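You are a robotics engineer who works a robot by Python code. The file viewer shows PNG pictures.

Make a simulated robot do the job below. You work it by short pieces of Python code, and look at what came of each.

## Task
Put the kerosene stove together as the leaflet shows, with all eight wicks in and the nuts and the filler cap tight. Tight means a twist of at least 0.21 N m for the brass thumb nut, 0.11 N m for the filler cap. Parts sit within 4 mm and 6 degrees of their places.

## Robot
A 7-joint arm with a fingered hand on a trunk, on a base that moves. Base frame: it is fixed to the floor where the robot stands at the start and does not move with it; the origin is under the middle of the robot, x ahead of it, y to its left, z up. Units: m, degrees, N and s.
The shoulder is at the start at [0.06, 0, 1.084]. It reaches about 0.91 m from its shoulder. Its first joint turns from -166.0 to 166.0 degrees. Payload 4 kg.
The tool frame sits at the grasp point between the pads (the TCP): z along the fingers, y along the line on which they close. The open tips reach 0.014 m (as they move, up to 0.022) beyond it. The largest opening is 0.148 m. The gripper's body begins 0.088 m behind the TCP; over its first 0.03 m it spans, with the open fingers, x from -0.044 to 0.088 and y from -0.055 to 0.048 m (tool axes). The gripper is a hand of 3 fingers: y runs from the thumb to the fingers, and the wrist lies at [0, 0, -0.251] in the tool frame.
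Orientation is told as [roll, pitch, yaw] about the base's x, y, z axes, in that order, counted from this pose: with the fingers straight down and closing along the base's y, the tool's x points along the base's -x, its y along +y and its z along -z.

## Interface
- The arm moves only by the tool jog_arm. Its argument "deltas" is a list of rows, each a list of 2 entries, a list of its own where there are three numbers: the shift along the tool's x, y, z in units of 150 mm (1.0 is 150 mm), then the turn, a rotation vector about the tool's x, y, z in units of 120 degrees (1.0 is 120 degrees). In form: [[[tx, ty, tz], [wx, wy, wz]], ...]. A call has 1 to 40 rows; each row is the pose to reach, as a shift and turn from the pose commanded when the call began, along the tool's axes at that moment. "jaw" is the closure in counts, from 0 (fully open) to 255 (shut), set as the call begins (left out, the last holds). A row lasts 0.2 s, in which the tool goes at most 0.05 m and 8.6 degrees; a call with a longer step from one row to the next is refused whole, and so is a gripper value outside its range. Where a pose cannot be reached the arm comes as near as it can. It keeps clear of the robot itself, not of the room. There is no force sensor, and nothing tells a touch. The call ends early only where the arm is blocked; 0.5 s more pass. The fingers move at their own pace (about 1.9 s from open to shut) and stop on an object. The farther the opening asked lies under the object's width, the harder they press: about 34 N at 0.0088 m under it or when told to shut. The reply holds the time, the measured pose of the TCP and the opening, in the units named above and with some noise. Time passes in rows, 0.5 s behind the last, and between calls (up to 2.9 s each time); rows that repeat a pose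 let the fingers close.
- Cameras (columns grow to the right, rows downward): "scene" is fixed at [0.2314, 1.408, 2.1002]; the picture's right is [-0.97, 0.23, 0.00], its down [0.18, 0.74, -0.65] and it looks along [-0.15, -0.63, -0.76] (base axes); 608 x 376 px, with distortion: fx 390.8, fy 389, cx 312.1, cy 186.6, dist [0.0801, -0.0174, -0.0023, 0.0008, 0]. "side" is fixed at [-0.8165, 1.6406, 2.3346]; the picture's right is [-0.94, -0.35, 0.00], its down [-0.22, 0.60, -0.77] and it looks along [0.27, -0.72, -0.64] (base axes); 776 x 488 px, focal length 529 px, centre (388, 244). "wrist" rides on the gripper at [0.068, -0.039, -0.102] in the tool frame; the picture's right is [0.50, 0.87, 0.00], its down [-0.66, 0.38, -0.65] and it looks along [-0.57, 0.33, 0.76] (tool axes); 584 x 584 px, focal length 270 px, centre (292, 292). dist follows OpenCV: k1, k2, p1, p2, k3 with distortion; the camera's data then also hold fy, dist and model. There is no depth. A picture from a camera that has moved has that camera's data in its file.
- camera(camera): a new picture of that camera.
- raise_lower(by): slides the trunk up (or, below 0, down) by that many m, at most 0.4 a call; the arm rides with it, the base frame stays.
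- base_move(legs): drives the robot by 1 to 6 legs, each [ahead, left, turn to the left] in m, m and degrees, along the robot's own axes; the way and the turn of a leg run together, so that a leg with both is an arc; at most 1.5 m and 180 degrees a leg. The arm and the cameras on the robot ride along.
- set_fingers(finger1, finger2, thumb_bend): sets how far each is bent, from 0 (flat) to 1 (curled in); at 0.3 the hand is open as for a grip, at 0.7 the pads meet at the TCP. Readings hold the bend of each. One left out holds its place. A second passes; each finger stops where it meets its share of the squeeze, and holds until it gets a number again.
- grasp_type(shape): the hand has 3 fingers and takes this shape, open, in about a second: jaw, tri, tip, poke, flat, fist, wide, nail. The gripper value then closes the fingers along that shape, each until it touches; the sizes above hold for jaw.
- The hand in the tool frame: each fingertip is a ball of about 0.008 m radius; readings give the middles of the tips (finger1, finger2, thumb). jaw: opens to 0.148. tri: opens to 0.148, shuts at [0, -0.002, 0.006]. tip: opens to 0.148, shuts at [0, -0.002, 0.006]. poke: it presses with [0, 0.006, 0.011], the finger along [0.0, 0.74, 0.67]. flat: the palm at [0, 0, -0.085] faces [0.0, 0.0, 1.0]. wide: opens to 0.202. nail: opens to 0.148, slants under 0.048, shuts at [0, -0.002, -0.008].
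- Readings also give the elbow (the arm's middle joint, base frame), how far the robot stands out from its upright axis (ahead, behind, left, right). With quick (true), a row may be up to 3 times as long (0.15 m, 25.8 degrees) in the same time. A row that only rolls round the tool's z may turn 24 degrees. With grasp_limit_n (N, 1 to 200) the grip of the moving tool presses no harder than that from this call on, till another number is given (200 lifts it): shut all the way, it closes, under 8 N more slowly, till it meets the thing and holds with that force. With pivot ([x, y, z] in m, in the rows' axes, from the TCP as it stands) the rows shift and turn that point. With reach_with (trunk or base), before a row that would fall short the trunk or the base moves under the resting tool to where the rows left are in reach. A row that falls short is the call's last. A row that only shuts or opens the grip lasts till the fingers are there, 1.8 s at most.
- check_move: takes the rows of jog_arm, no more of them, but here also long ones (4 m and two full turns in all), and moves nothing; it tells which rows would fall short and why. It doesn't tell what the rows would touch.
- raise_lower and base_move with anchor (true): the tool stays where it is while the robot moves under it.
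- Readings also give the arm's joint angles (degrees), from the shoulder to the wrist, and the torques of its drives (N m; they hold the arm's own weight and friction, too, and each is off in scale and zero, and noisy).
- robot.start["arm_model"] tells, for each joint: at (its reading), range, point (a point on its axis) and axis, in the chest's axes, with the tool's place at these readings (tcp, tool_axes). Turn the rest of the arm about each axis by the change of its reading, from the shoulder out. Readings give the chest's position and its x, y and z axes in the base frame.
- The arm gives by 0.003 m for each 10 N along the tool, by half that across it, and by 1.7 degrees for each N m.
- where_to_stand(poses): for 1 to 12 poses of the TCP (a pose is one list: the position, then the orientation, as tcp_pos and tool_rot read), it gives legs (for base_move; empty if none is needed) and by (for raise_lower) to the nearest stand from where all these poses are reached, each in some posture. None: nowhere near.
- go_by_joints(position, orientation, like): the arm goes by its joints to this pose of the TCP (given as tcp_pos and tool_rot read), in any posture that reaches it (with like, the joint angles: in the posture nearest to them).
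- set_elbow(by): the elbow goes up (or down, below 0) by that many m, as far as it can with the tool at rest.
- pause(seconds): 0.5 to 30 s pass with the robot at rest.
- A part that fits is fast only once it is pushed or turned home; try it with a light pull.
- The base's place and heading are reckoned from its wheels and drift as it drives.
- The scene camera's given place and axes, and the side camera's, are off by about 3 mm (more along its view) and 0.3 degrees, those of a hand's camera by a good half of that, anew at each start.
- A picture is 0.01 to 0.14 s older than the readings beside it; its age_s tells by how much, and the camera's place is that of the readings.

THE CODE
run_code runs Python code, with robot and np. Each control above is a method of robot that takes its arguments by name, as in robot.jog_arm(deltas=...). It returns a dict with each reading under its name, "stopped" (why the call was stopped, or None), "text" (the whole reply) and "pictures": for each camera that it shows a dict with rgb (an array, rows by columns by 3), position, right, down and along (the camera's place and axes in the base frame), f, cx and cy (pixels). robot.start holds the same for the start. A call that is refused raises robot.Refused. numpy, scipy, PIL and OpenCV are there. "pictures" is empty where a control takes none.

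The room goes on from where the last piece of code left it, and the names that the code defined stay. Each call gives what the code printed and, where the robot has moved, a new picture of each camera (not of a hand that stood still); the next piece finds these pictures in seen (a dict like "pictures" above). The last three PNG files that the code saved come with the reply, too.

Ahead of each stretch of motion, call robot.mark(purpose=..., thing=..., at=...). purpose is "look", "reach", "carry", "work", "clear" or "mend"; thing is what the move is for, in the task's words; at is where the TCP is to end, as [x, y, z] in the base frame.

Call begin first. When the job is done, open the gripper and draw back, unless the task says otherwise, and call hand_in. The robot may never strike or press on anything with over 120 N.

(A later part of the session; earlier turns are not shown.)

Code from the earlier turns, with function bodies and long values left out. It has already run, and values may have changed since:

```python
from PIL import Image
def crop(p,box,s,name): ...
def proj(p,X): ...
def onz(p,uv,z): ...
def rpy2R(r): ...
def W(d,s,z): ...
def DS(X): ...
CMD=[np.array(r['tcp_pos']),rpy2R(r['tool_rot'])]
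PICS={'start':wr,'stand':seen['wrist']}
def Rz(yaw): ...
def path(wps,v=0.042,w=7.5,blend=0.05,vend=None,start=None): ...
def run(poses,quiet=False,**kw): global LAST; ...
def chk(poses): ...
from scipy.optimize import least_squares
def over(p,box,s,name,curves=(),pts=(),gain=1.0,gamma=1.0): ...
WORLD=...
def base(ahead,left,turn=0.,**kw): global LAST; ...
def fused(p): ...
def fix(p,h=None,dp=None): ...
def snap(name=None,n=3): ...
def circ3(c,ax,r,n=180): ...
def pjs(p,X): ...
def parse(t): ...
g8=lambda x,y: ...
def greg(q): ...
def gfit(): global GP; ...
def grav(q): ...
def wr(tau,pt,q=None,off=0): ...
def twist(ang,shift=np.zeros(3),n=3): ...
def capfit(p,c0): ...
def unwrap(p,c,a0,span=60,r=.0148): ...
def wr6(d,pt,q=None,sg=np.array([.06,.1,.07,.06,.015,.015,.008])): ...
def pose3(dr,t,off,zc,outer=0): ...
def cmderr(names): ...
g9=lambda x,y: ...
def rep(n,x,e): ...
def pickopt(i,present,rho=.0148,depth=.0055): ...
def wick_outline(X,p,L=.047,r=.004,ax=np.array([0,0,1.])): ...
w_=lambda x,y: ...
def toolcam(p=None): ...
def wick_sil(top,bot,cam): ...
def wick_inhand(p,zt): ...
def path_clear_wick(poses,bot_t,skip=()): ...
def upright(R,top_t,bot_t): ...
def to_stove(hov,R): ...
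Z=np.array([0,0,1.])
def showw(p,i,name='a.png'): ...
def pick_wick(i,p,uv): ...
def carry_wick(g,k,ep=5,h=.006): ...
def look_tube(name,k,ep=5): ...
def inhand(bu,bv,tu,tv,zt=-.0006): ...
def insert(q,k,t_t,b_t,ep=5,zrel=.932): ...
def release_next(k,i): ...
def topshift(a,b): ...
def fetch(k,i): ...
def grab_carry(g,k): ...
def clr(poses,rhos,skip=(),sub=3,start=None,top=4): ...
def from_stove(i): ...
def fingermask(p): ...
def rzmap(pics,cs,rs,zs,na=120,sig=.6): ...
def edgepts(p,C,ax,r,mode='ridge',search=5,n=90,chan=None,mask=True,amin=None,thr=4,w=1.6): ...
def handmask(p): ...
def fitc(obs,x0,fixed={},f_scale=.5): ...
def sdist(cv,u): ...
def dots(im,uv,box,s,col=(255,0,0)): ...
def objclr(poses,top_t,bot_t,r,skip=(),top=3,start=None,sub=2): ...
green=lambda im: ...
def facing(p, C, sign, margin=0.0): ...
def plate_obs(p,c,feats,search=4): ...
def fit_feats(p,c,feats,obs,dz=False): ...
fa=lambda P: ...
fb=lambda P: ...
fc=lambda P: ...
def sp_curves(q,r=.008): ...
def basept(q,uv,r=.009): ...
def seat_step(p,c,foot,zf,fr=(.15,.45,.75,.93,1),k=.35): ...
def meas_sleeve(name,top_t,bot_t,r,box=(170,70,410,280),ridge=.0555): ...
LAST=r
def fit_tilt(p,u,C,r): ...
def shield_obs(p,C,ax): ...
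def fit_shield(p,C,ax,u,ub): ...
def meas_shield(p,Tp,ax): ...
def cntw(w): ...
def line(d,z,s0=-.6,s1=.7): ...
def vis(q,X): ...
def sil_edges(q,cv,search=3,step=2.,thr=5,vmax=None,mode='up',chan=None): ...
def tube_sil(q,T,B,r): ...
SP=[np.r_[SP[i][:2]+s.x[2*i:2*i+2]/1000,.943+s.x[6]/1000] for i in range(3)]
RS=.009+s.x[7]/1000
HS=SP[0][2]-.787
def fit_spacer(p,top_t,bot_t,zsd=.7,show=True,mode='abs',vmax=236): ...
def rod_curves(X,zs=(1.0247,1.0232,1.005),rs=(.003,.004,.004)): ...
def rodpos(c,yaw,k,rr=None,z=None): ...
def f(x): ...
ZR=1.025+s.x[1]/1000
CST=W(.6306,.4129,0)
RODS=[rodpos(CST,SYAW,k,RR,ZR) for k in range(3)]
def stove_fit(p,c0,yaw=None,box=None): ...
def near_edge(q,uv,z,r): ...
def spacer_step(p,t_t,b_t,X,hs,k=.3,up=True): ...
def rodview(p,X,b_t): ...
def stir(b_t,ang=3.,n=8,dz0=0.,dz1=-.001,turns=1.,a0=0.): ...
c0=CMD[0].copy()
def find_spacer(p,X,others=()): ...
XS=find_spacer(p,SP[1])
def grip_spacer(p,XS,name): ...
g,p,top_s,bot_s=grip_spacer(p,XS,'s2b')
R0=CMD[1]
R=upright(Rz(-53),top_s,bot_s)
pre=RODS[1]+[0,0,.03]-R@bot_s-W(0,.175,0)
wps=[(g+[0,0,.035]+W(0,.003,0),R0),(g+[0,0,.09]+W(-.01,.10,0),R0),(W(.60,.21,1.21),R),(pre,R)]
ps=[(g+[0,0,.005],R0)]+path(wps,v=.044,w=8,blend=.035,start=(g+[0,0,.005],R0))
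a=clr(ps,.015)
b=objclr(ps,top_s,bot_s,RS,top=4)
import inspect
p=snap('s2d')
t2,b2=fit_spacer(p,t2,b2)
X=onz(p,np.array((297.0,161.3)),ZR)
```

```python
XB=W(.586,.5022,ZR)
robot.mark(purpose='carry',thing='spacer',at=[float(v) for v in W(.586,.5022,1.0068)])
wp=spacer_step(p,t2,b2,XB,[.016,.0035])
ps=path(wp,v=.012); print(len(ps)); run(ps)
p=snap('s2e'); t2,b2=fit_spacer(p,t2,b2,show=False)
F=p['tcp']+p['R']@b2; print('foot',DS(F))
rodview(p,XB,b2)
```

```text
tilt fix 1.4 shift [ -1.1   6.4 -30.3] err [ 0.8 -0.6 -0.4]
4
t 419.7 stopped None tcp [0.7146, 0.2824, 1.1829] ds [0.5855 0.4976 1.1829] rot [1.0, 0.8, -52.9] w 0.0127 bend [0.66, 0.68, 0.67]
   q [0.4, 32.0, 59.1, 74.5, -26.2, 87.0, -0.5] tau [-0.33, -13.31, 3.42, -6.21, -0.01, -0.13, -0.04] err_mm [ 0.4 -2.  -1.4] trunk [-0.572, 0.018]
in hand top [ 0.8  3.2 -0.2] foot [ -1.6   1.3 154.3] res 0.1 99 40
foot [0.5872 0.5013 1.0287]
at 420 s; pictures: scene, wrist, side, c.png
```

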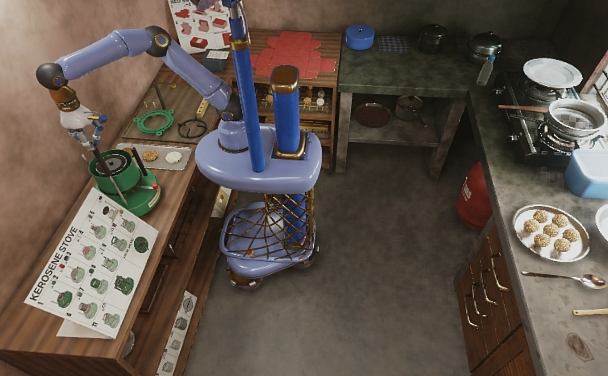

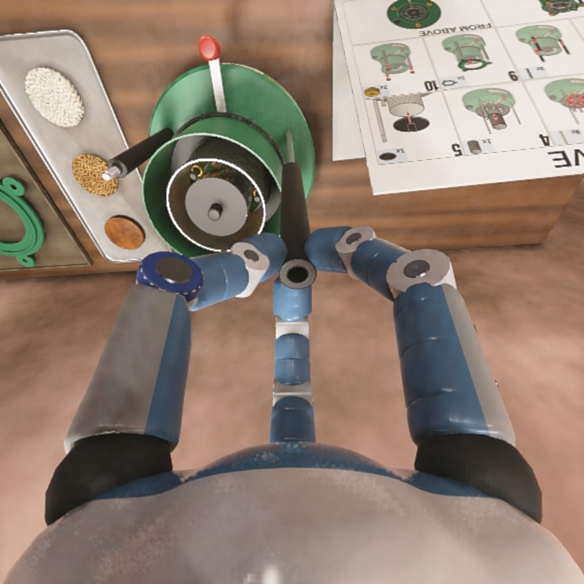

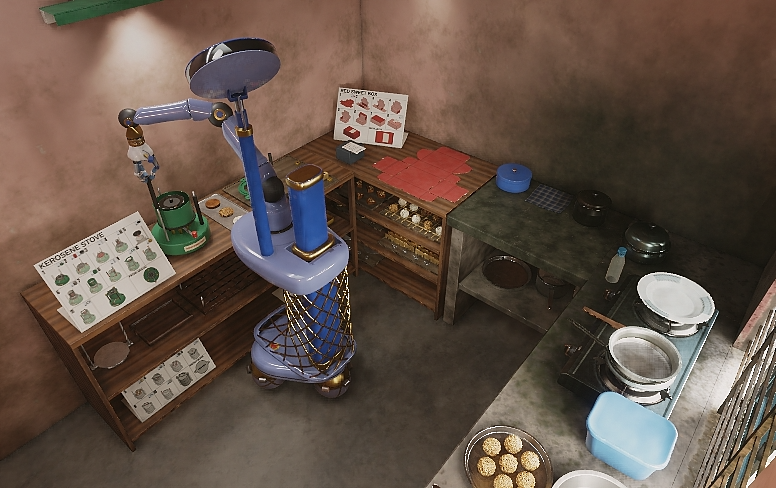

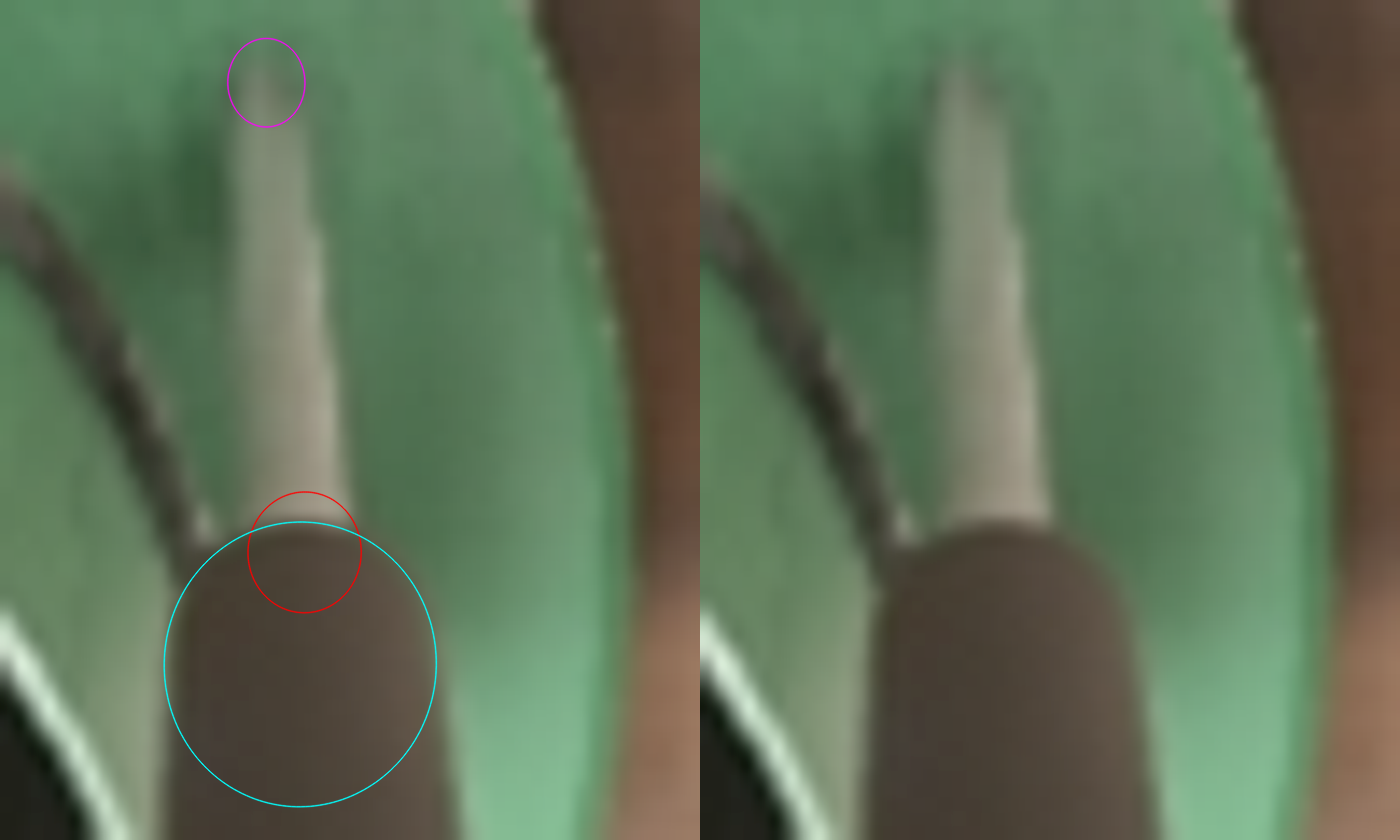

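```python
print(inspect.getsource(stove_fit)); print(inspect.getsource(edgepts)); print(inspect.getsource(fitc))
for n in ('s2d','s2e'):
    q=fix(PICS[n]); print(n, stove_fit(q,W(.6311,.4157,0)))
```

```text
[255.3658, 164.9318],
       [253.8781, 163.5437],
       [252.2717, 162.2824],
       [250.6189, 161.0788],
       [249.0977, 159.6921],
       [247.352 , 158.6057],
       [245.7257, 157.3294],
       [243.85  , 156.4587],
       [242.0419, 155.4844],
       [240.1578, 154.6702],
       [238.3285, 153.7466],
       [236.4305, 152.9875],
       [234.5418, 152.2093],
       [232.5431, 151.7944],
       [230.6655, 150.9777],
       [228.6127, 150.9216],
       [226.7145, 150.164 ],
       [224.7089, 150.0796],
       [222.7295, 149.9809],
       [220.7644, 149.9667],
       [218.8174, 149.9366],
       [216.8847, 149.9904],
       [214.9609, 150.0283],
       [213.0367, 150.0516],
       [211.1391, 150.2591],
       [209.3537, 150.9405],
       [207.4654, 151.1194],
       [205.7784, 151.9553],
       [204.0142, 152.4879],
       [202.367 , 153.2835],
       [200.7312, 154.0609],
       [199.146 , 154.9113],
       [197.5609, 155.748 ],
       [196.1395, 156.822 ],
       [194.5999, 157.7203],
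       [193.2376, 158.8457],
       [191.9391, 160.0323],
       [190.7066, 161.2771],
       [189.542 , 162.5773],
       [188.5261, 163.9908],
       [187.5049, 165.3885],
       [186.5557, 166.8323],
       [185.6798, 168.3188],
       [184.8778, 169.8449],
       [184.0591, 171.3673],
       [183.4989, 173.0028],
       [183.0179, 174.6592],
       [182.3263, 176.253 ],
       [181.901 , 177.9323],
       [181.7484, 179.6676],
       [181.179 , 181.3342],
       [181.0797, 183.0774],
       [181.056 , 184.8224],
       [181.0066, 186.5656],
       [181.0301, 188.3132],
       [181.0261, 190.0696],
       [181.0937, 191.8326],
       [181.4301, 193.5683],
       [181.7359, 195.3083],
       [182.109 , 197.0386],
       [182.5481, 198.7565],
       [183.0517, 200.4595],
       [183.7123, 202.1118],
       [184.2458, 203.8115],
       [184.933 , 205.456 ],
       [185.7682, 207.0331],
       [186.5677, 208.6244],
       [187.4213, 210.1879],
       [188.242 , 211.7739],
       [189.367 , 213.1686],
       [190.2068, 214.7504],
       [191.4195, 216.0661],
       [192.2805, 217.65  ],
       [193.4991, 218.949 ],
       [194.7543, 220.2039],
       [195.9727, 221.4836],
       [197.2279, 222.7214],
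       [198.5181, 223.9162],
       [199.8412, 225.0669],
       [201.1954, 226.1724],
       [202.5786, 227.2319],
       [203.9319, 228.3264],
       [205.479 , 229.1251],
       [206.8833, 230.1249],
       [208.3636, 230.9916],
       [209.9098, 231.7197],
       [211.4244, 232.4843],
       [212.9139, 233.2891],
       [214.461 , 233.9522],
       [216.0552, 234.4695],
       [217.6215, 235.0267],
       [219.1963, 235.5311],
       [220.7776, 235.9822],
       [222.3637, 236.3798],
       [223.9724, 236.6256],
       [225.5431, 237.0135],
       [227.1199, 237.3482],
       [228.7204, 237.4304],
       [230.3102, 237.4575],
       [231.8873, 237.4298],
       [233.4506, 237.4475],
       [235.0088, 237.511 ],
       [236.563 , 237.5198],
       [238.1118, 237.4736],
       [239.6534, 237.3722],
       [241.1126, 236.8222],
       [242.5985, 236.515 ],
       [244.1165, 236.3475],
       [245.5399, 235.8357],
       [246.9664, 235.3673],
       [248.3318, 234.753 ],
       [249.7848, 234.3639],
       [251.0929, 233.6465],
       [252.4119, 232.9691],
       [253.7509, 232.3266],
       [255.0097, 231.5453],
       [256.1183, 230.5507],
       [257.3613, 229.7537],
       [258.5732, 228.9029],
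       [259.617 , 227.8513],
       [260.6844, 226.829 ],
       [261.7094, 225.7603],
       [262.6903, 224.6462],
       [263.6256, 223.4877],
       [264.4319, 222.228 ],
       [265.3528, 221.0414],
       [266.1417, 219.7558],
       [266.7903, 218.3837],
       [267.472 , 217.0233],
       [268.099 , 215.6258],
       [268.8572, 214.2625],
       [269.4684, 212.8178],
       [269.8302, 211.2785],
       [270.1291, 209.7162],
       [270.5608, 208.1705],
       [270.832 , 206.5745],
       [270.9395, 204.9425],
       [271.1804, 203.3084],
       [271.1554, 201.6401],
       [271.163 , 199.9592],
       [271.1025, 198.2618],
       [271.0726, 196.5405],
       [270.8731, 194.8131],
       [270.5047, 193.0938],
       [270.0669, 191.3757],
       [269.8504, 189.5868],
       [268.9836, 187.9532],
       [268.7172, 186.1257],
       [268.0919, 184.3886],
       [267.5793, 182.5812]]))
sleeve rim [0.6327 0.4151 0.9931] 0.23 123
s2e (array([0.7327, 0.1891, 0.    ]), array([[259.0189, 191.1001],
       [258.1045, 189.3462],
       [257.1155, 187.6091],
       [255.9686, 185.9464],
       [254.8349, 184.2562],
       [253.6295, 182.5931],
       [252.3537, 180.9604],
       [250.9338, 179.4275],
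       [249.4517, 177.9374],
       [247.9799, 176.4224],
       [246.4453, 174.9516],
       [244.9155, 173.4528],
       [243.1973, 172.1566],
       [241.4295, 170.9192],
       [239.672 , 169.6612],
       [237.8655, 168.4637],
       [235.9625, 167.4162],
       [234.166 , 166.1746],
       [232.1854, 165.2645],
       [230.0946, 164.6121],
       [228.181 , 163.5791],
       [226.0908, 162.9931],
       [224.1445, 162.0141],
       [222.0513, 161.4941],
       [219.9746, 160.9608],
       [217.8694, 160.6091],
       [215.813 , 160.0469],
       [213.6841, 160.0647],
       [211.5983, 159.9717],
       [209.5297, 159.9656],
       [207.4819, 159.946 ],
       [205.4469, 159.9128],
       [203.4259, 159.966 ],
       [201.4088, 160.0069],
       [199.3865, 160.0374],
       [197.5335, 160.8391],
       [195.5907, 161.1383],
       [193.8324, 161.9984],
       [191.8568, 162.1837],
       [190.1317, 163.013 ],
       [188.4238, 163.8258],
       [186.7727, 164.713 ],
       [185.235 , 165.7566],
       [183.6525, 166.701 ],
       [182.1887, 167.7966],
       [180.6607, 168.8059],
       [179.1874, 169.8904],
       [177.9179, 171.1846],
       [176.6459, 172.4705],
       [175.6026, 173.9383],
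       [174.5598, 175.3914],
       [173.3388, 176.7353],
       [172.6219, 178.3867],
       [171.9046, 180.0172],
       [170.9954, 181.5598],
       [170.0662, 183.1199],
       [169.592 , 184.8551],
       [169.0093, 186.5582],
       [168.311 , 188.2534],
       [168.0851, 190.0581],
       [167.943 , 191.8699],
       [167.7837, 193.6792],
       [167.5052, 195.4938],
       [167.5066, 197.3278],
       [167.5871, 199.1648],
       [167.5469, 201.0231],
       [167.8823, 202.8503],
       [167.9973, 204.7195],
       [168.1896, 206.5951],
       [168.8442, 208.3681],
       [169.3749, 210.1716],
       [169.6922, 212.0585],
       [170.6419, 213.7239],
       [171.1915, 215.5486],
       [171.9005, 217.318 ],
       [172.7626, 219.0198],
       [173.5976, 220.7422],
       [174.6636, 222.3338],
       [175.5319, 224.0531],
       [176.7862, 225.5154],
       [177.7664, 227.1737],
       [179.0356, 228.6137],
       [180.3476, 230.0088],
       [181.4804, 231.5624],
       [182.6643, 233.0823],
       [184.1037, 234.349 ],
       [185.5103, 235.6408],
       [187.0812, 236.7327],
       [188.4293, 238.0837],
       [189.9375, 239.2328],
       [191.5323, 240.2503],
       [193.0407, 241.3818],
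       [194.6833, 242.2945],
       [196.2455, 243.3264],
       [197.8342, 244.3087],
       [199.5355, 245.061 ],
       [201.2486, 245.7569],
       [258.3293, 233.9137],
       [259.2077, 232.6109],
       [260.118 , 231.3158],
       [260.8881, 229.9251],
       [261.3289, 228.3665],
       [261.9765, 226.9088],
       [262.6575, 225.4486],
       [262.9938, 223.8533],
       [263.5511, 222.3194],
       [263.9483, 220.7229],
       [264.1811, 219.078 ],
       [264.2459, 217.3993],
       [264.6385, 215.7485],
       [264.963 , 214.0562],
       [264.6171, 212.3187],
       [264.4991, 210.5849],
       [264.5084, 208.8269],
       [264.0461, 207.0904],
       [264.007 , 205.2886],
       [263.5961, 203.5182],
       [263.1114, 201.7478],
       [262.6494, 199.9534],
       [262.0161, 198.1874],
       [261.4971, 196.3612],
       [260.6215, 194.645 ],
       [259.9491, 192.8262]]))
at 420 s; pictures: none, as the robot has not moved
```

```python
P0,R0=CMD[0].copy(),CMD[1].copy()
sh=W(.0002,.0002,0)-W(0,0,0)
run([(P0+sh+[0,0,-.004],R0),(P0+sh+[0,0,-.008],R0)])
p=snap('s2f'); t2,b2=fit_spacer(p,t2,b2,show=False)
F=p['tcp']+p['R']@b2; print('foot',DS(F)); _=stove_fit(p,W(.6311,.4157,0))
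rodview(p,XB,b2)
```

```text
t 420.6 stopped None tcp [0.7151, 0.2832, 1.1756] ds [0.5857 0.4985 1.1756] rot [1.0, 0.8, -52.9] w 0.0127 bend [0.66, 0.68, 0.67]
   q [0.7, 32.1, 58.9, 75.8, -26.3, 85.7, -0.4] tau [-0.01, -13.67, 3.71, -5.75, 0.08, -0.01, 0.0] err_mm [ 0.6 -1.3 -0.7] trunk [-0.572, 0.018]
in hand top [ 0.7  3.1 -0.3] foot [ -1.1   1.8 154.2] res 0.08 101 40
foot [0.5879 0.5024 1.0212]
sleeve rim [0.6327 0.4156 0.9931] 0.17 119
at 421 s; pictures: scene, wrist, side, c.png
```

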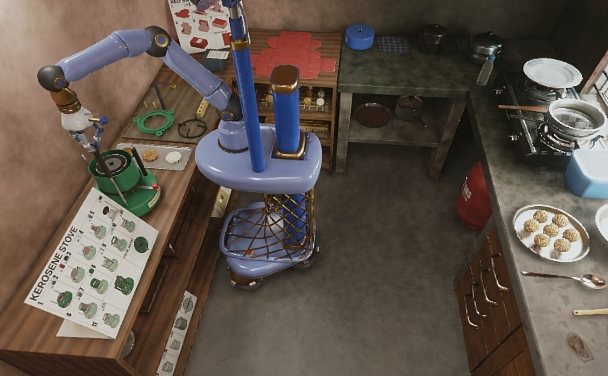

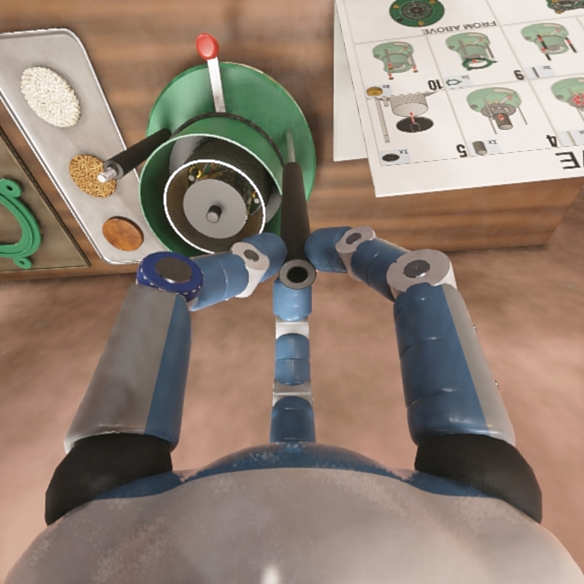

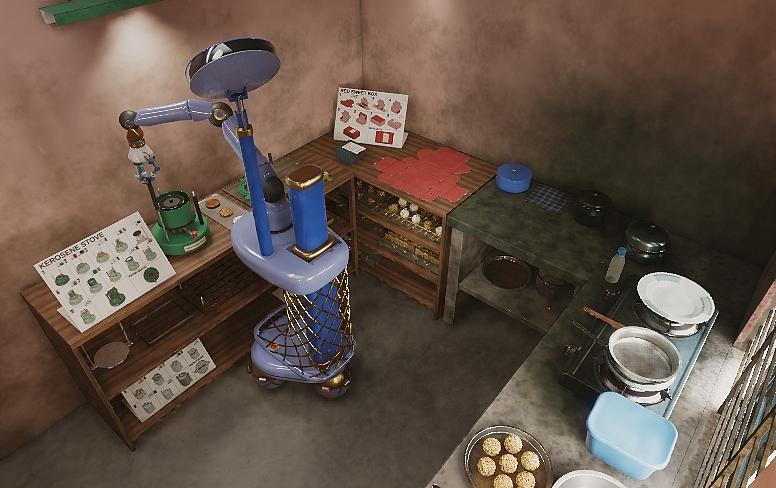

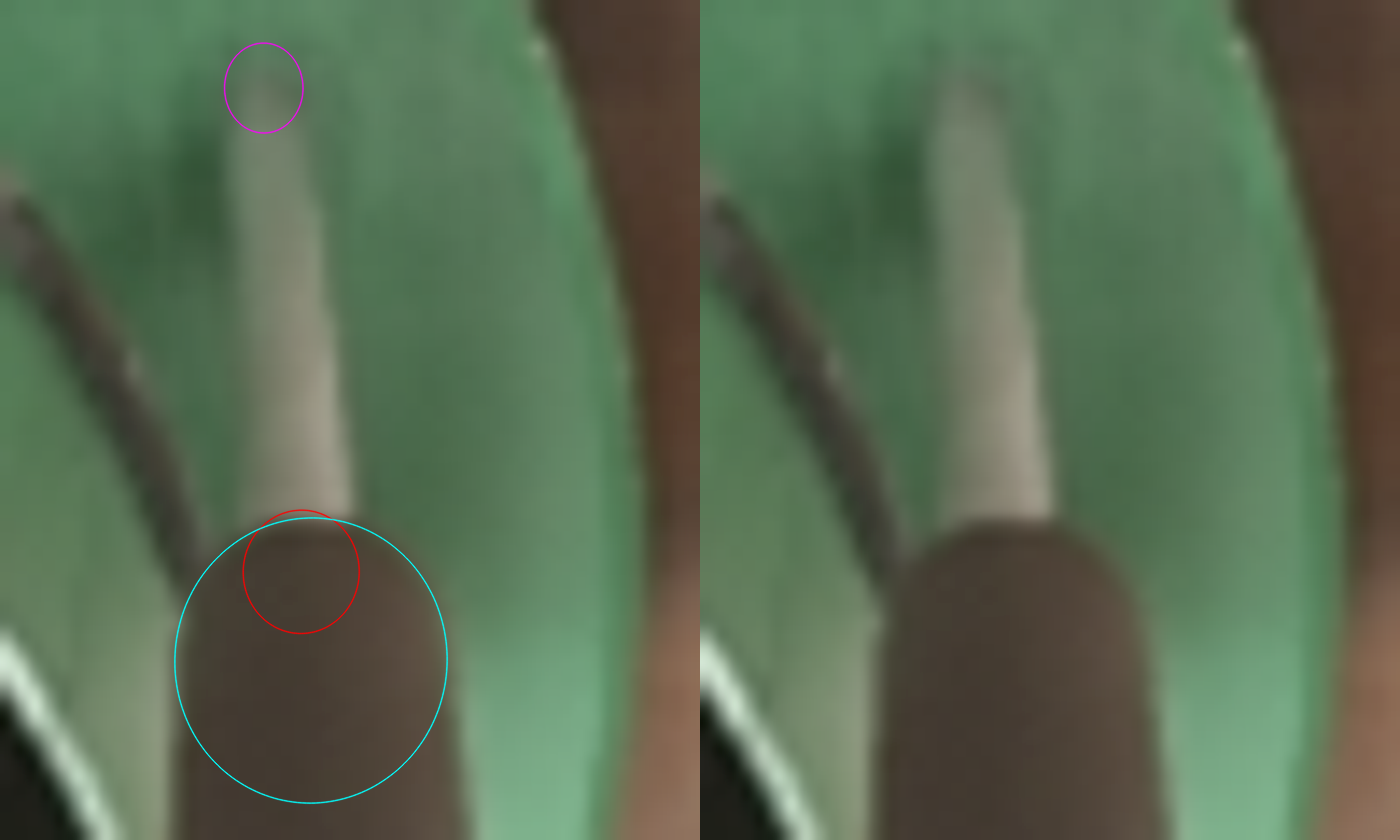

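```python
P0,R0=CMD[0].copy(),CMD[1].copy()
sh=W(0,-.0005,0)-W(0,0,0)
run(path([(P0+sh+[0,0,-.0180],R0)],v=.007))
p=snap('s2g'); t2,b2=fit_spacer(p,t2,b2,show=False)
F=p['tcp']+p['R']@b2; print('foot',DS(F)); _=stove_fit(p,W(.6311,.4157,0))
rodview(p,XB,b2)
```

```text
t 421.9 stopped None tcp [0.7155, 0.283, 1.1571] ds [0.5861 0.4985 1.1571] rot [1.0, 0.8, -52.9] w 0.0127 bend [0.66, 0.68, 0.67]
   q [1.2, 32.4, 58.4, 78.6, -26.5, 82.8, 0.0] tau [-0.01, -13.86, 3.77, -6.11, 0.08, -0.03, -0.02] err_mm [ 1.2 -1.1 -1.2] trunk [-0.572, 0.018]
in hand top [ 0.9  3.1 -0.5] foot [ -1.1   1.8 154.1] res 0.1 97 40
foot [0.5879 0.5019 1.0033]
sleeve rim [0.6321 0.4157 0.9931] 0.16 107
at 422 s; pictures: scene, wrist, side, c.png
```

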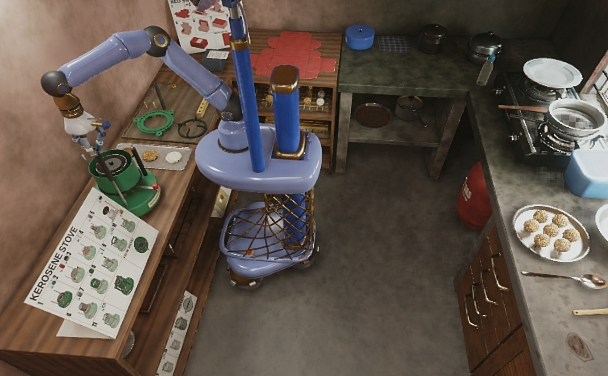

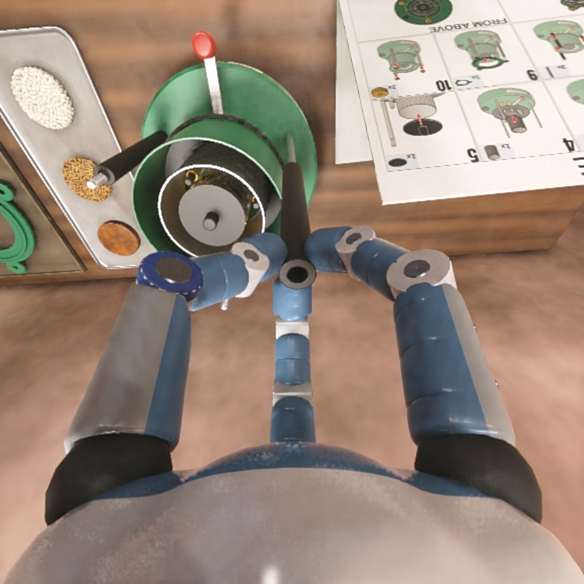

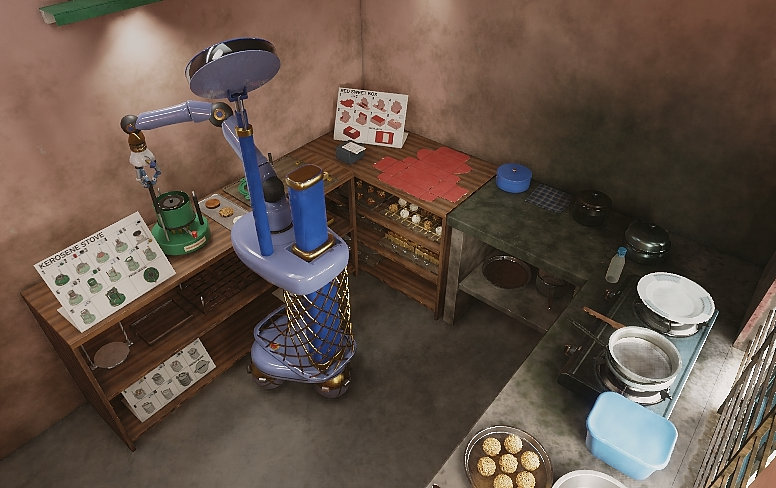

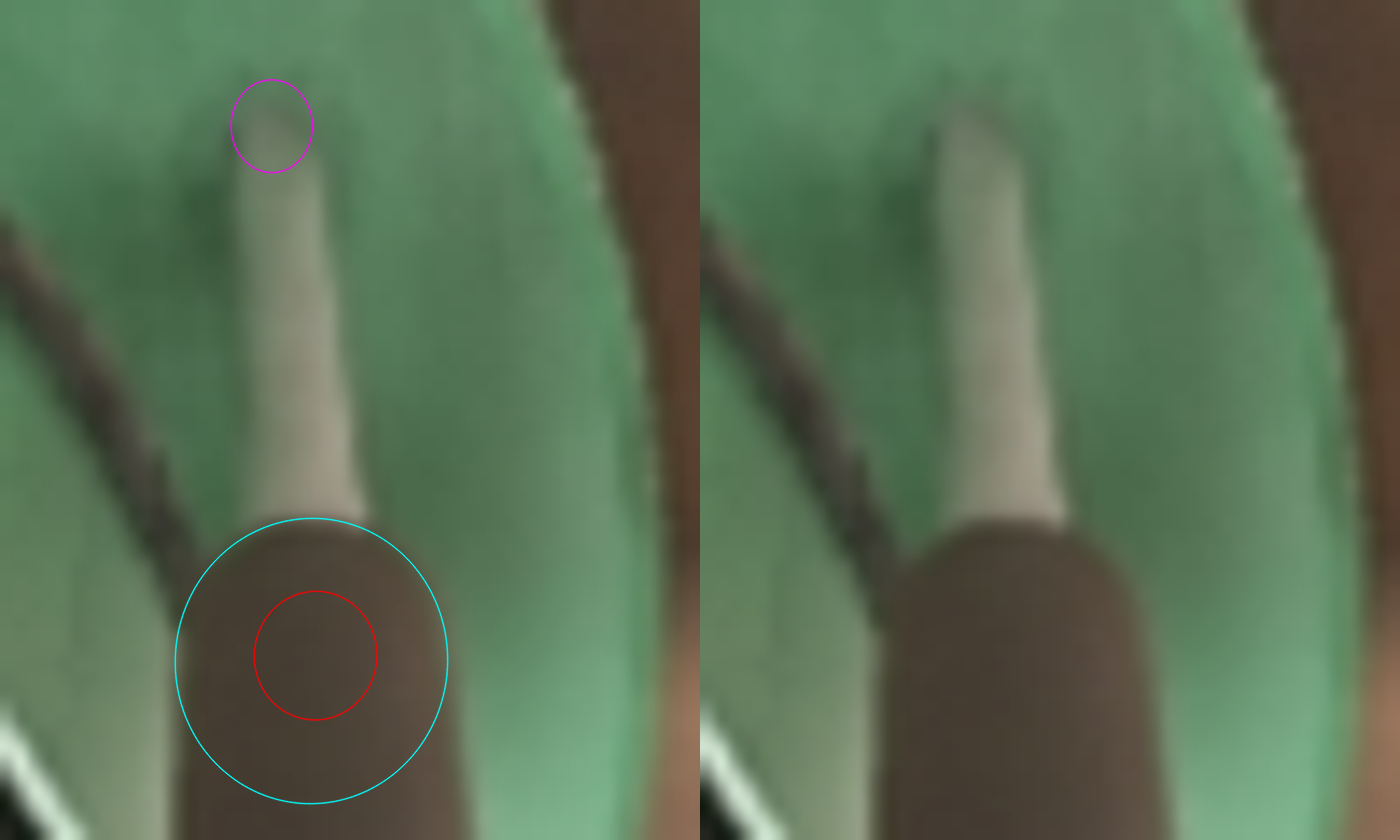

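```python
T=p['tcp']+p['R']@t2; print('top',DS(T))
P0,R0=CMD[0].copy(),CMD[1].copy()
tgt=W(.587,.5018,0); sh=np.r_[(tgt-T)[:2],0]; print(DS(sh))
ps=path([(np.r_[(P0+sh)[:2],1.0068],R0)],v=.03); clr(ps,.0165,skip=('rodB',)); run(ps)
p=snap('s2h'); Image.fromarray(over(p,(200,150,400,330),5,None)).save('c.png')
```

```text
top [0.5873 0.5006 1.1579]
[-0.0003  0.0012  0.    ]
clear [('shield', 0.0055), ('outer', 0.0279), ('spreader', 0.0482), ('inner', 0.0491)]
t 423.8 stopped None tcp [0.7167, 0.2835, 1.0064] ds [0.5871 0.4993 1.0064] rot [1.0, 0.8, -52.9] w 0.0128 bend [0.66, 0.68, 0.67]
   q [-0.5, 40.6, 52.1, 94.3, -34.5, 61.9, 6.3] tau [0.3, -14.4, 4.06, -4.88, -0.01, -0.12, -0.03] err_mm [ 2.3 -1.8 -0.4] trunk [-0.572, 0.018]
at 424 s; pictures: scene, wrist, side, c.png
```

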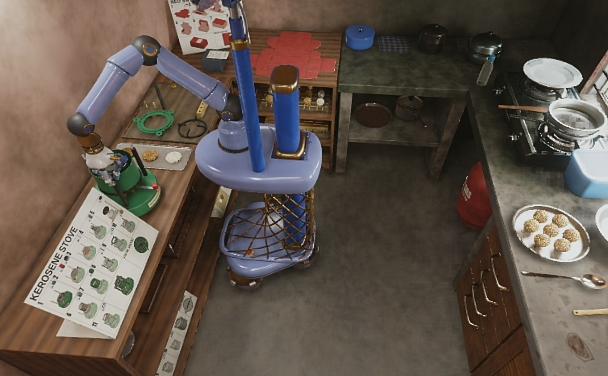

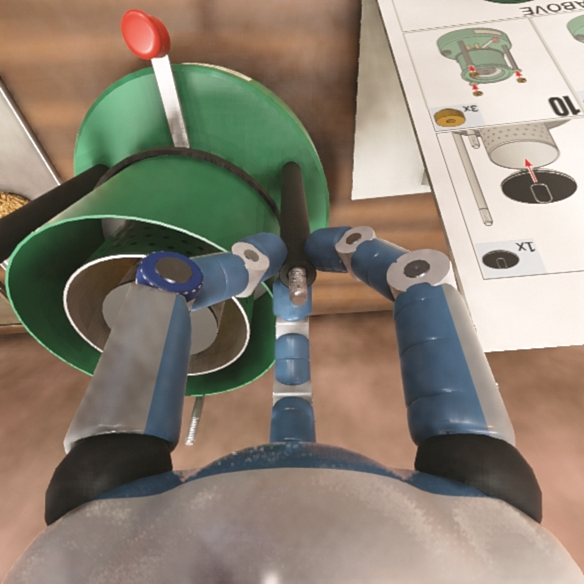

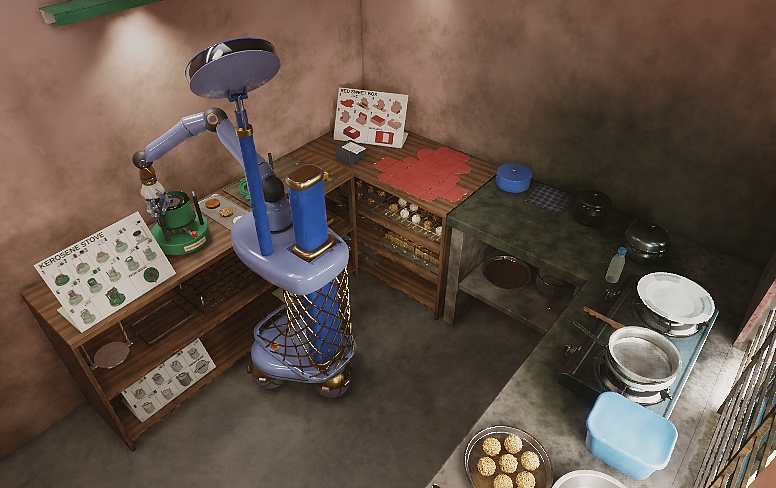

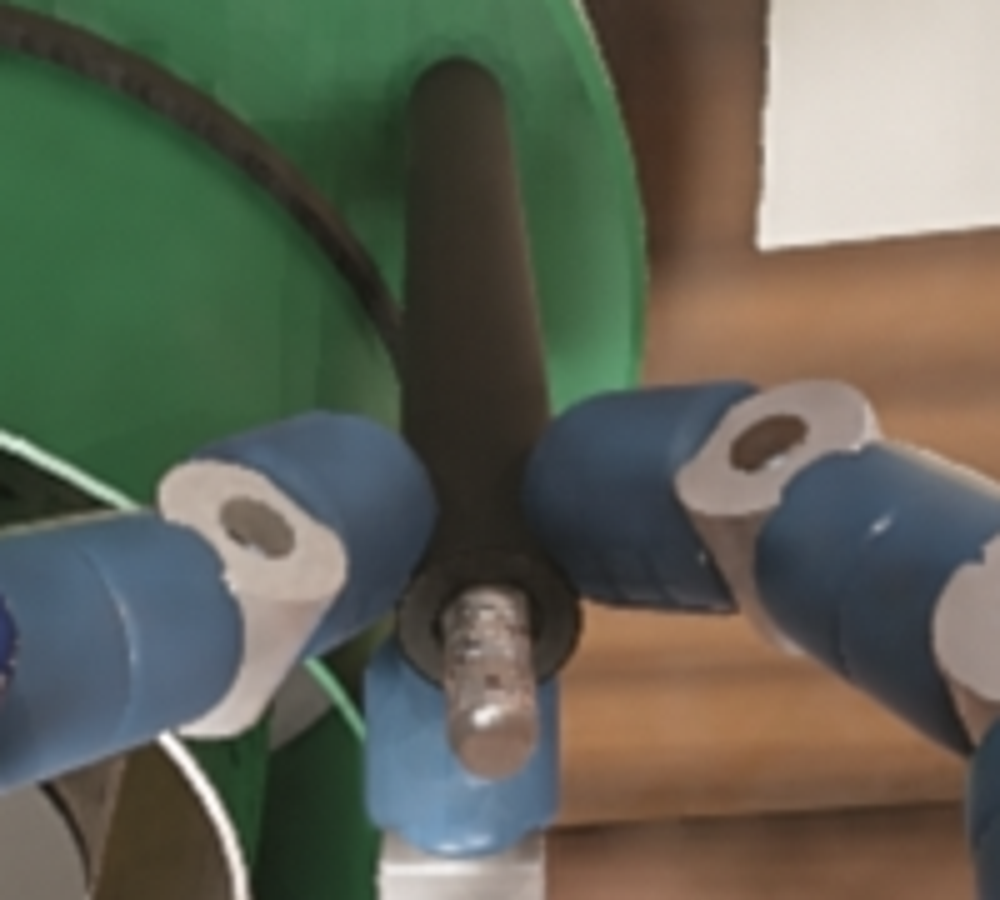

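```python
P0,R0=CMD[0].copy(),CMD[1].copy()
print(WORLD['spC'],WORLD['sp3'],DS(SP[2]))
Rv=rpy2R([0,0,-53])
hov=np.r_[SP[2][:2],.9412+.026]
up=np.r_[P0[:2],1.05]
ps1=path([(up,R0),(np.r_[P0[:2],1.075],R0),(W(.66,.15,1.075),Rv),(hov+[0,0,.05],Rv),(hov,Rv)],v=.048,blend=.04)
clr(ps1,.0215,skip=('rodB',)); print(len(ps1)); print(chk(ps1) if True else '')
```

```text
(array([0.6527, 0.1274, 1.0263]), 0.0095, 0.847, 1.003) (array([ 0.5914, -0.4021,  0.9415]), 0.009, 0.787, 0.9418) [ 0.6894 -0.19    0.9415]
clear [('shield', 0.008), ('sp3', 0.0146), ('outer', 0.03), ('rodC', 0.0403)]
19
every row is in reach
fingertips at the last pose, as now bent (base frame): [[0.592, -0.389, 0.961], [0.605, -0.409, 0.961], [0.585, -0.411, 0.961]]
None
at 424 s; pictures: scene, wrist, side
```

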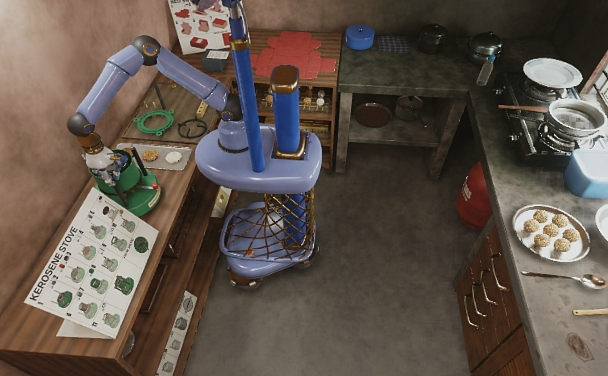

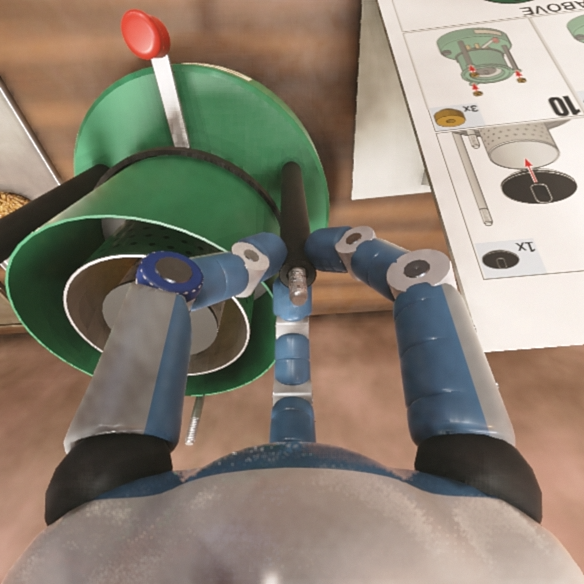

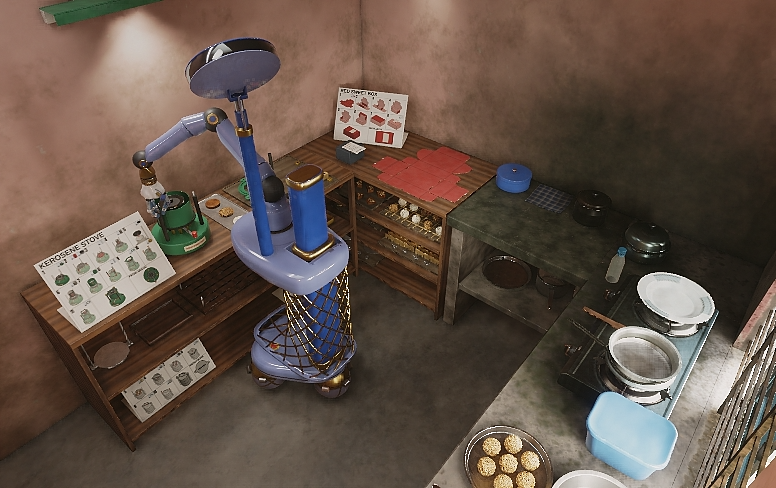

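```python
robot.mark(purpose='clear',thing='spacer',at=[float(v) for v in up])
run([(P0,R0)],jaw=cntw(.026))
WORLD['spB']=(WORLD['rodB'][0],.0095,.847,1.003)
robot.mark(purpose='reach',thing='spacer',at=[float(v) for v in hov])
ps1=path([(np.r_[P0[:2],1.078],R0),(W(.66,.15,1.078),Rv),(hov+[0,0,.05],Rv),(hov,Rv)],v=.046,blend=.028)
clr(ps1,.0215,skip=('rodB','spB')); print([DS(x[0]).round(4).tolist() for x in ps1[:4]])
run(ps1)
p=snap('s3a'); X3=find_spacer(p,np.r_[SP[2][:2],.9412])
```

```text
t 425.1 stopped None tcp [0.7168, 0.2832, 1.0067] ds [0.5873 0.4991 1.0067] rot [1.0, 0.8, -52.9] w 0.0262 bend [0.62, 0.63, 0.63]
   q [-0.4, 40.6, 52.2, 94.3, -34.4, 61.8, 6.3] tau [0.14, -14.39, 4.22, -4.92, 0.06, -0.04, -0.01] err_mm [ 2.4 -2.1 -0.1] trunk [-0.572, 0.018]
clear [('shield', 0.0079), ('sp3', 0.0146), ('outer', 0.03), ('rodC', 0.0428)]
[[0.5844, 0.5003, 1.032], [0.5867, 0.4894, 1.0742], [0.5963, 0.4451, 1.078], [0.606, 0.4002, 1.078]]
t 429.4 stopped None tcp [0.5941, -0.4046, 0.9671] ds [ 0.6928 -0.1916  0.9671] rot [0.1, -0.1, -52.8] w 0.0266 bend [0.63, 0.63, 0.63]
   q [52.3, 67.5, 43.2, 41.4, -39.7, 80.9, -81.1] tau [0.01, -21.86, 3.01, -4.79, -0.1, -0.1, 0.0] err_mm [ 2.7 -2.5 -0.1] trunk [-0.572, 0.018]
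spacer [ 0.6914 -0.1876  0.9415] 0.14 137 40
at 429 s; pictures: scene, wrist, side, a.png
```

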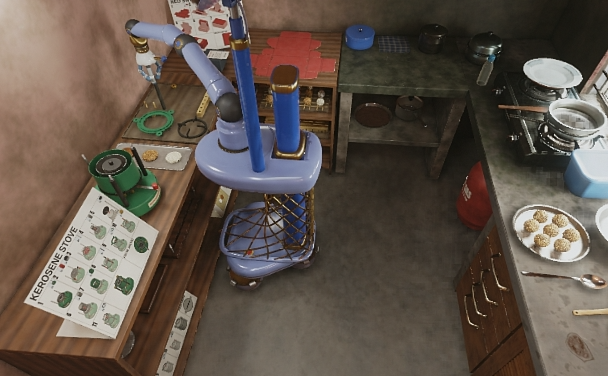

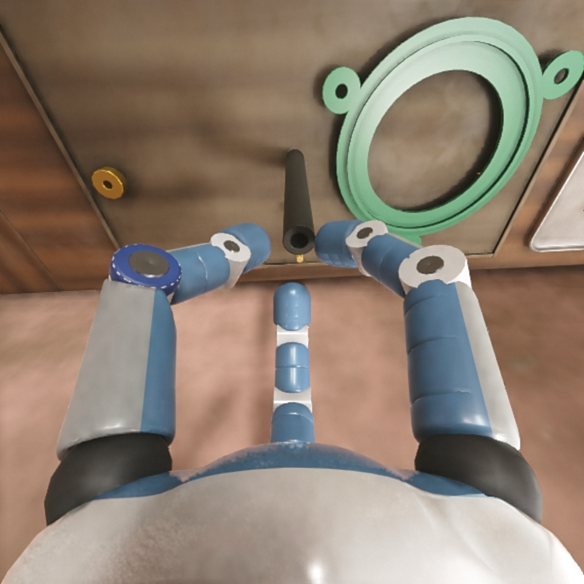

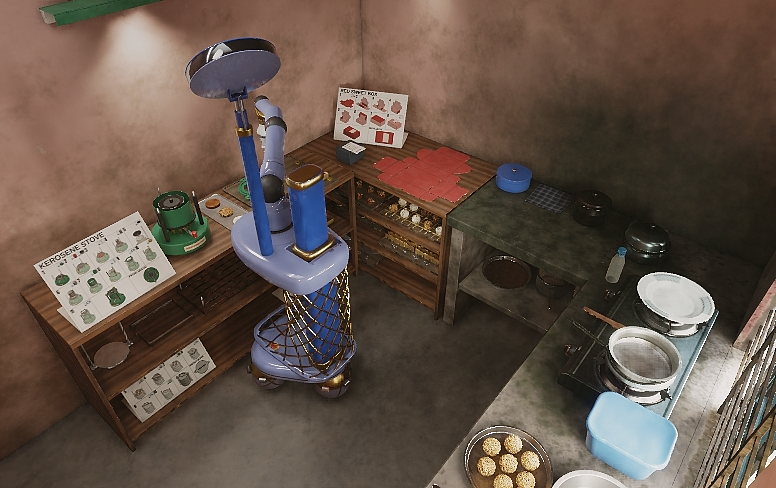

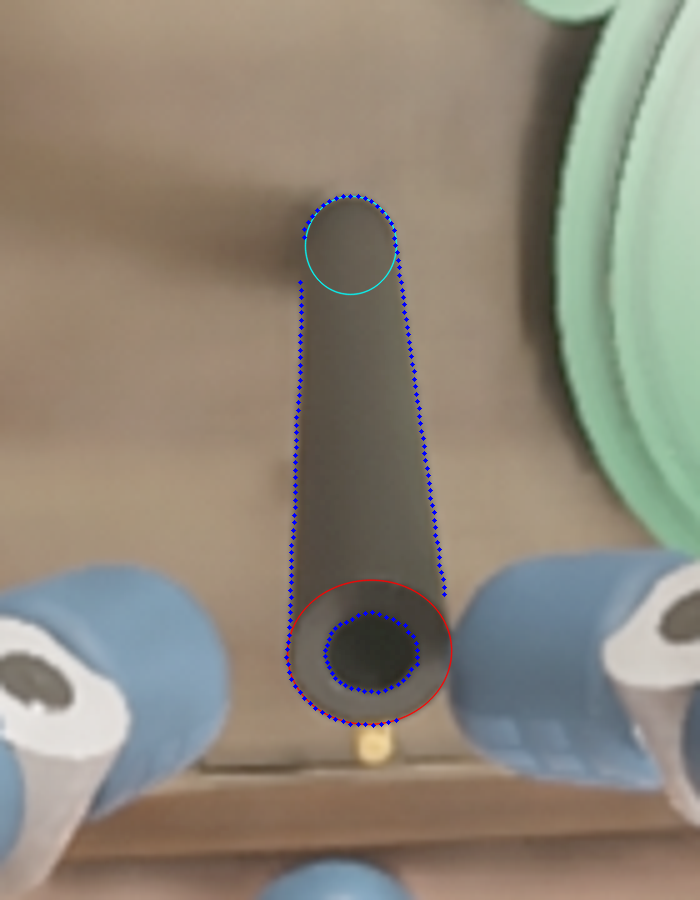

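```python
Xb=onz(p,np.array((300,259.)),.79); print(DS(Xb))
ims=[]
for n in ('s3a','s2a','s1a','sp1','is1'):
    q=fix(PICS[n]); u=proj(q,Xb)[0]; print(n,u)
    b=(int(u[0])-30,int(u[1])-30,int(u[0])+30,int(u[1])+30)
    ims.append(over(q,b,5,None))
Image.fromarray(np.hstack(ims)).save('c.png')
```

```text
[ 0.8055 -0.1884  0.79  ]
s3a [300. 259.]
s2a [298.1981 227.3608]
s1a [315.6394 164.0998]
sp1 [281.8537 377.5073]
is1 [405.4298 335.1976]
at 429 s; pictures: c.png
```

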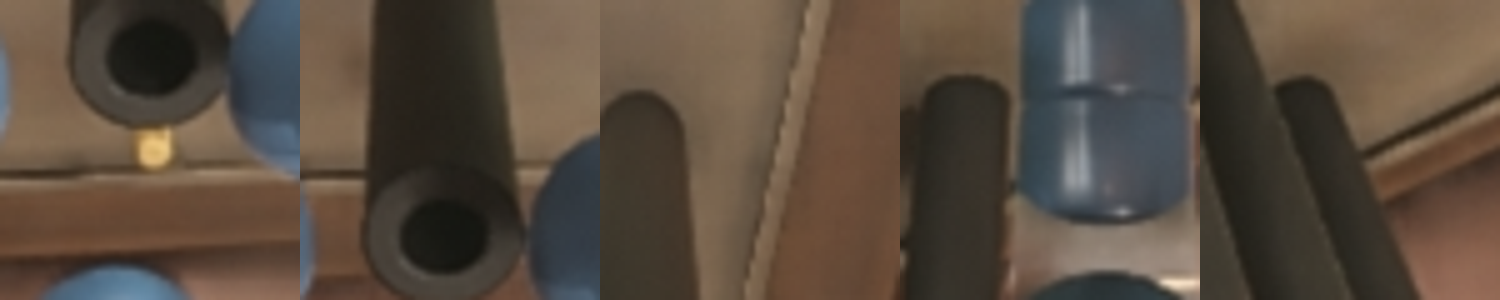

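```python
print([DS(x).round(4) for x in SP])
for z in (.79,.80,.81,.82,.83,.85): print(z,DS(onz(p,np.array((300,259.)),z)).round(4))
Image.fromarray(over(fix(PICS['s2a']),(200,60,400,300),4,None)).save('c.png')
Image.fromarray(crop(seen['scene'],(130,60,210,140),10) if False else over(seen['scene'],(130,60,210,140),10,None)).save('b.png')
```

```text
[array([ 0.7837, -0.191 ,  0.9415]), array([ 0.7367, -0.1904,  0.9415]), array([ 0.6894, -0.19  ,  0.9415])]
0.79 [ 0.8055 -0.1884  0.79  ]
0.8 [ 0.7988 -0.1883  0.8   ]
0.81 [ 0.792  -0.1883  0.81  ]
0.82 [ 0.7853 -0.1882  0.82  ]
0.83 [ 0.7785 -0.1882  0.83  ]
0.85 [ 0.765  -0.1881  0.85  ]
at 429 s; pictures: c.png, b.png
```

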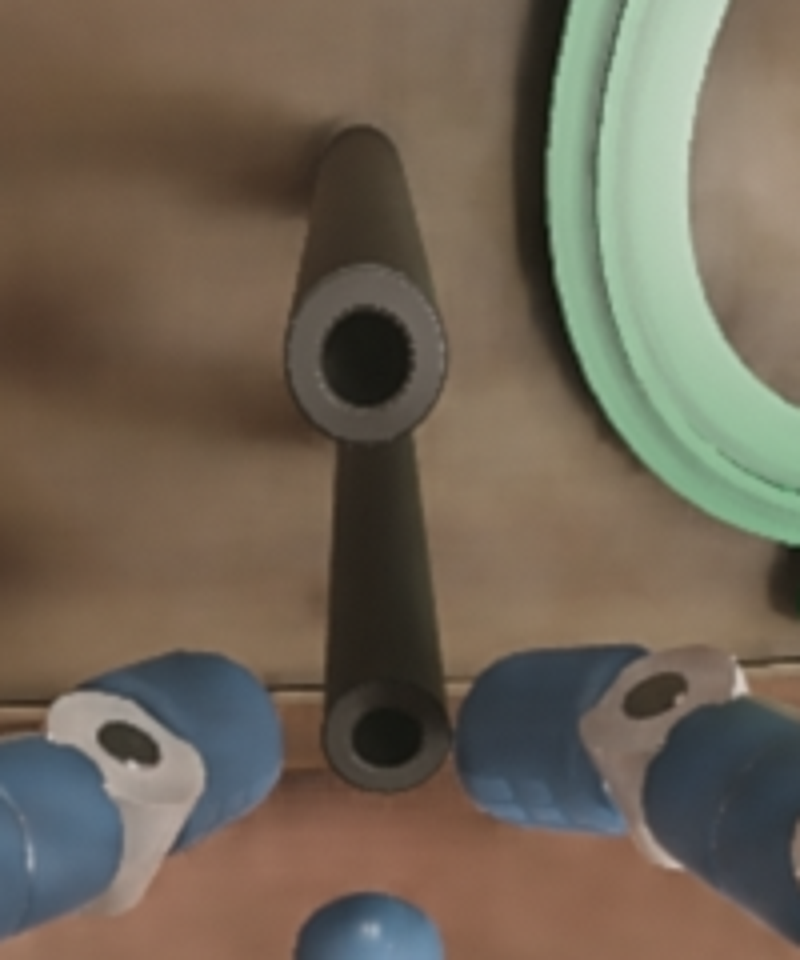

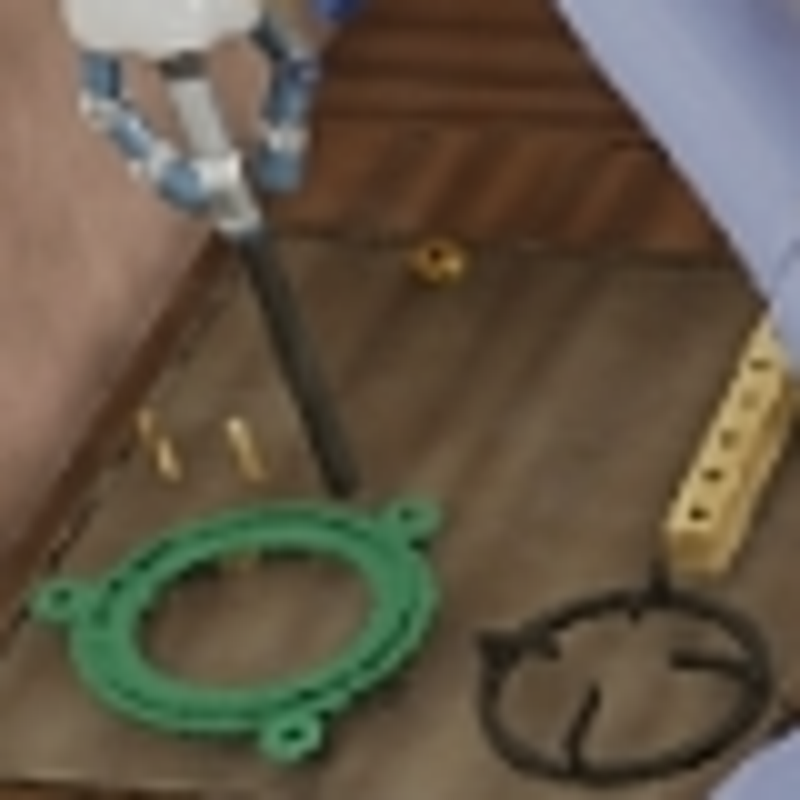

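```python
robot.mark(purpose='reach',thing='spacer',at=[float(v) for v in np.r_[X3[:2],.9412]])
R=CMD[1]; err=p['tcp']-CMD[0]; print(err)
g=np.r_[X3[:2],.9412]-R@np.array([0,.0006,0])-err*[.8,.8,.4]
ps=path([(g+[0,0,.012],R),(g,R)],v=.014)
run(ps,quiet=True); run([(g,R)]*2,jaw=255,grasp_limit_n=18)
p=snap('s3b'); t3=p['R'].T@(np.r_[X3[:2],.9412]-p['tcp']); b3=t3+p['R'].T@np.array([0,0,-HS])
print(t3,b3); t3,b3=fit_spacer(p,t3,b3)
```

```text
[ 0.003  -0.0031  0.0001]
t 431.5 stopped None tcp [0.5942, -0.3995, 0.9416] ds [ 0.6912 -0.1867  0.9416] rot [0.0, -0.1, -52.7] w 0.0138 bend [0.67, 0.68, 0.67]
   q [54.1, 68.7, 45.4, 45.9, -42.8, 77.4, -78.5] tau [0.08, -21.73, 3.94, -4.75, 0.02, -0.03, 0.01] err_mm [ 3.  -1.2  0.4] trunk [-0.572, 0.018]
[ 0.0008 -0.0001 -0.0003] [ 0.0009 -0.0001  0.1543]
in hand top [ 0.1  2.3 -0.4] foot [ -0.5  -0.7 154.1] res 0.09 101 40
at 432 s; pictures: scene, wrist, side, a.png
```

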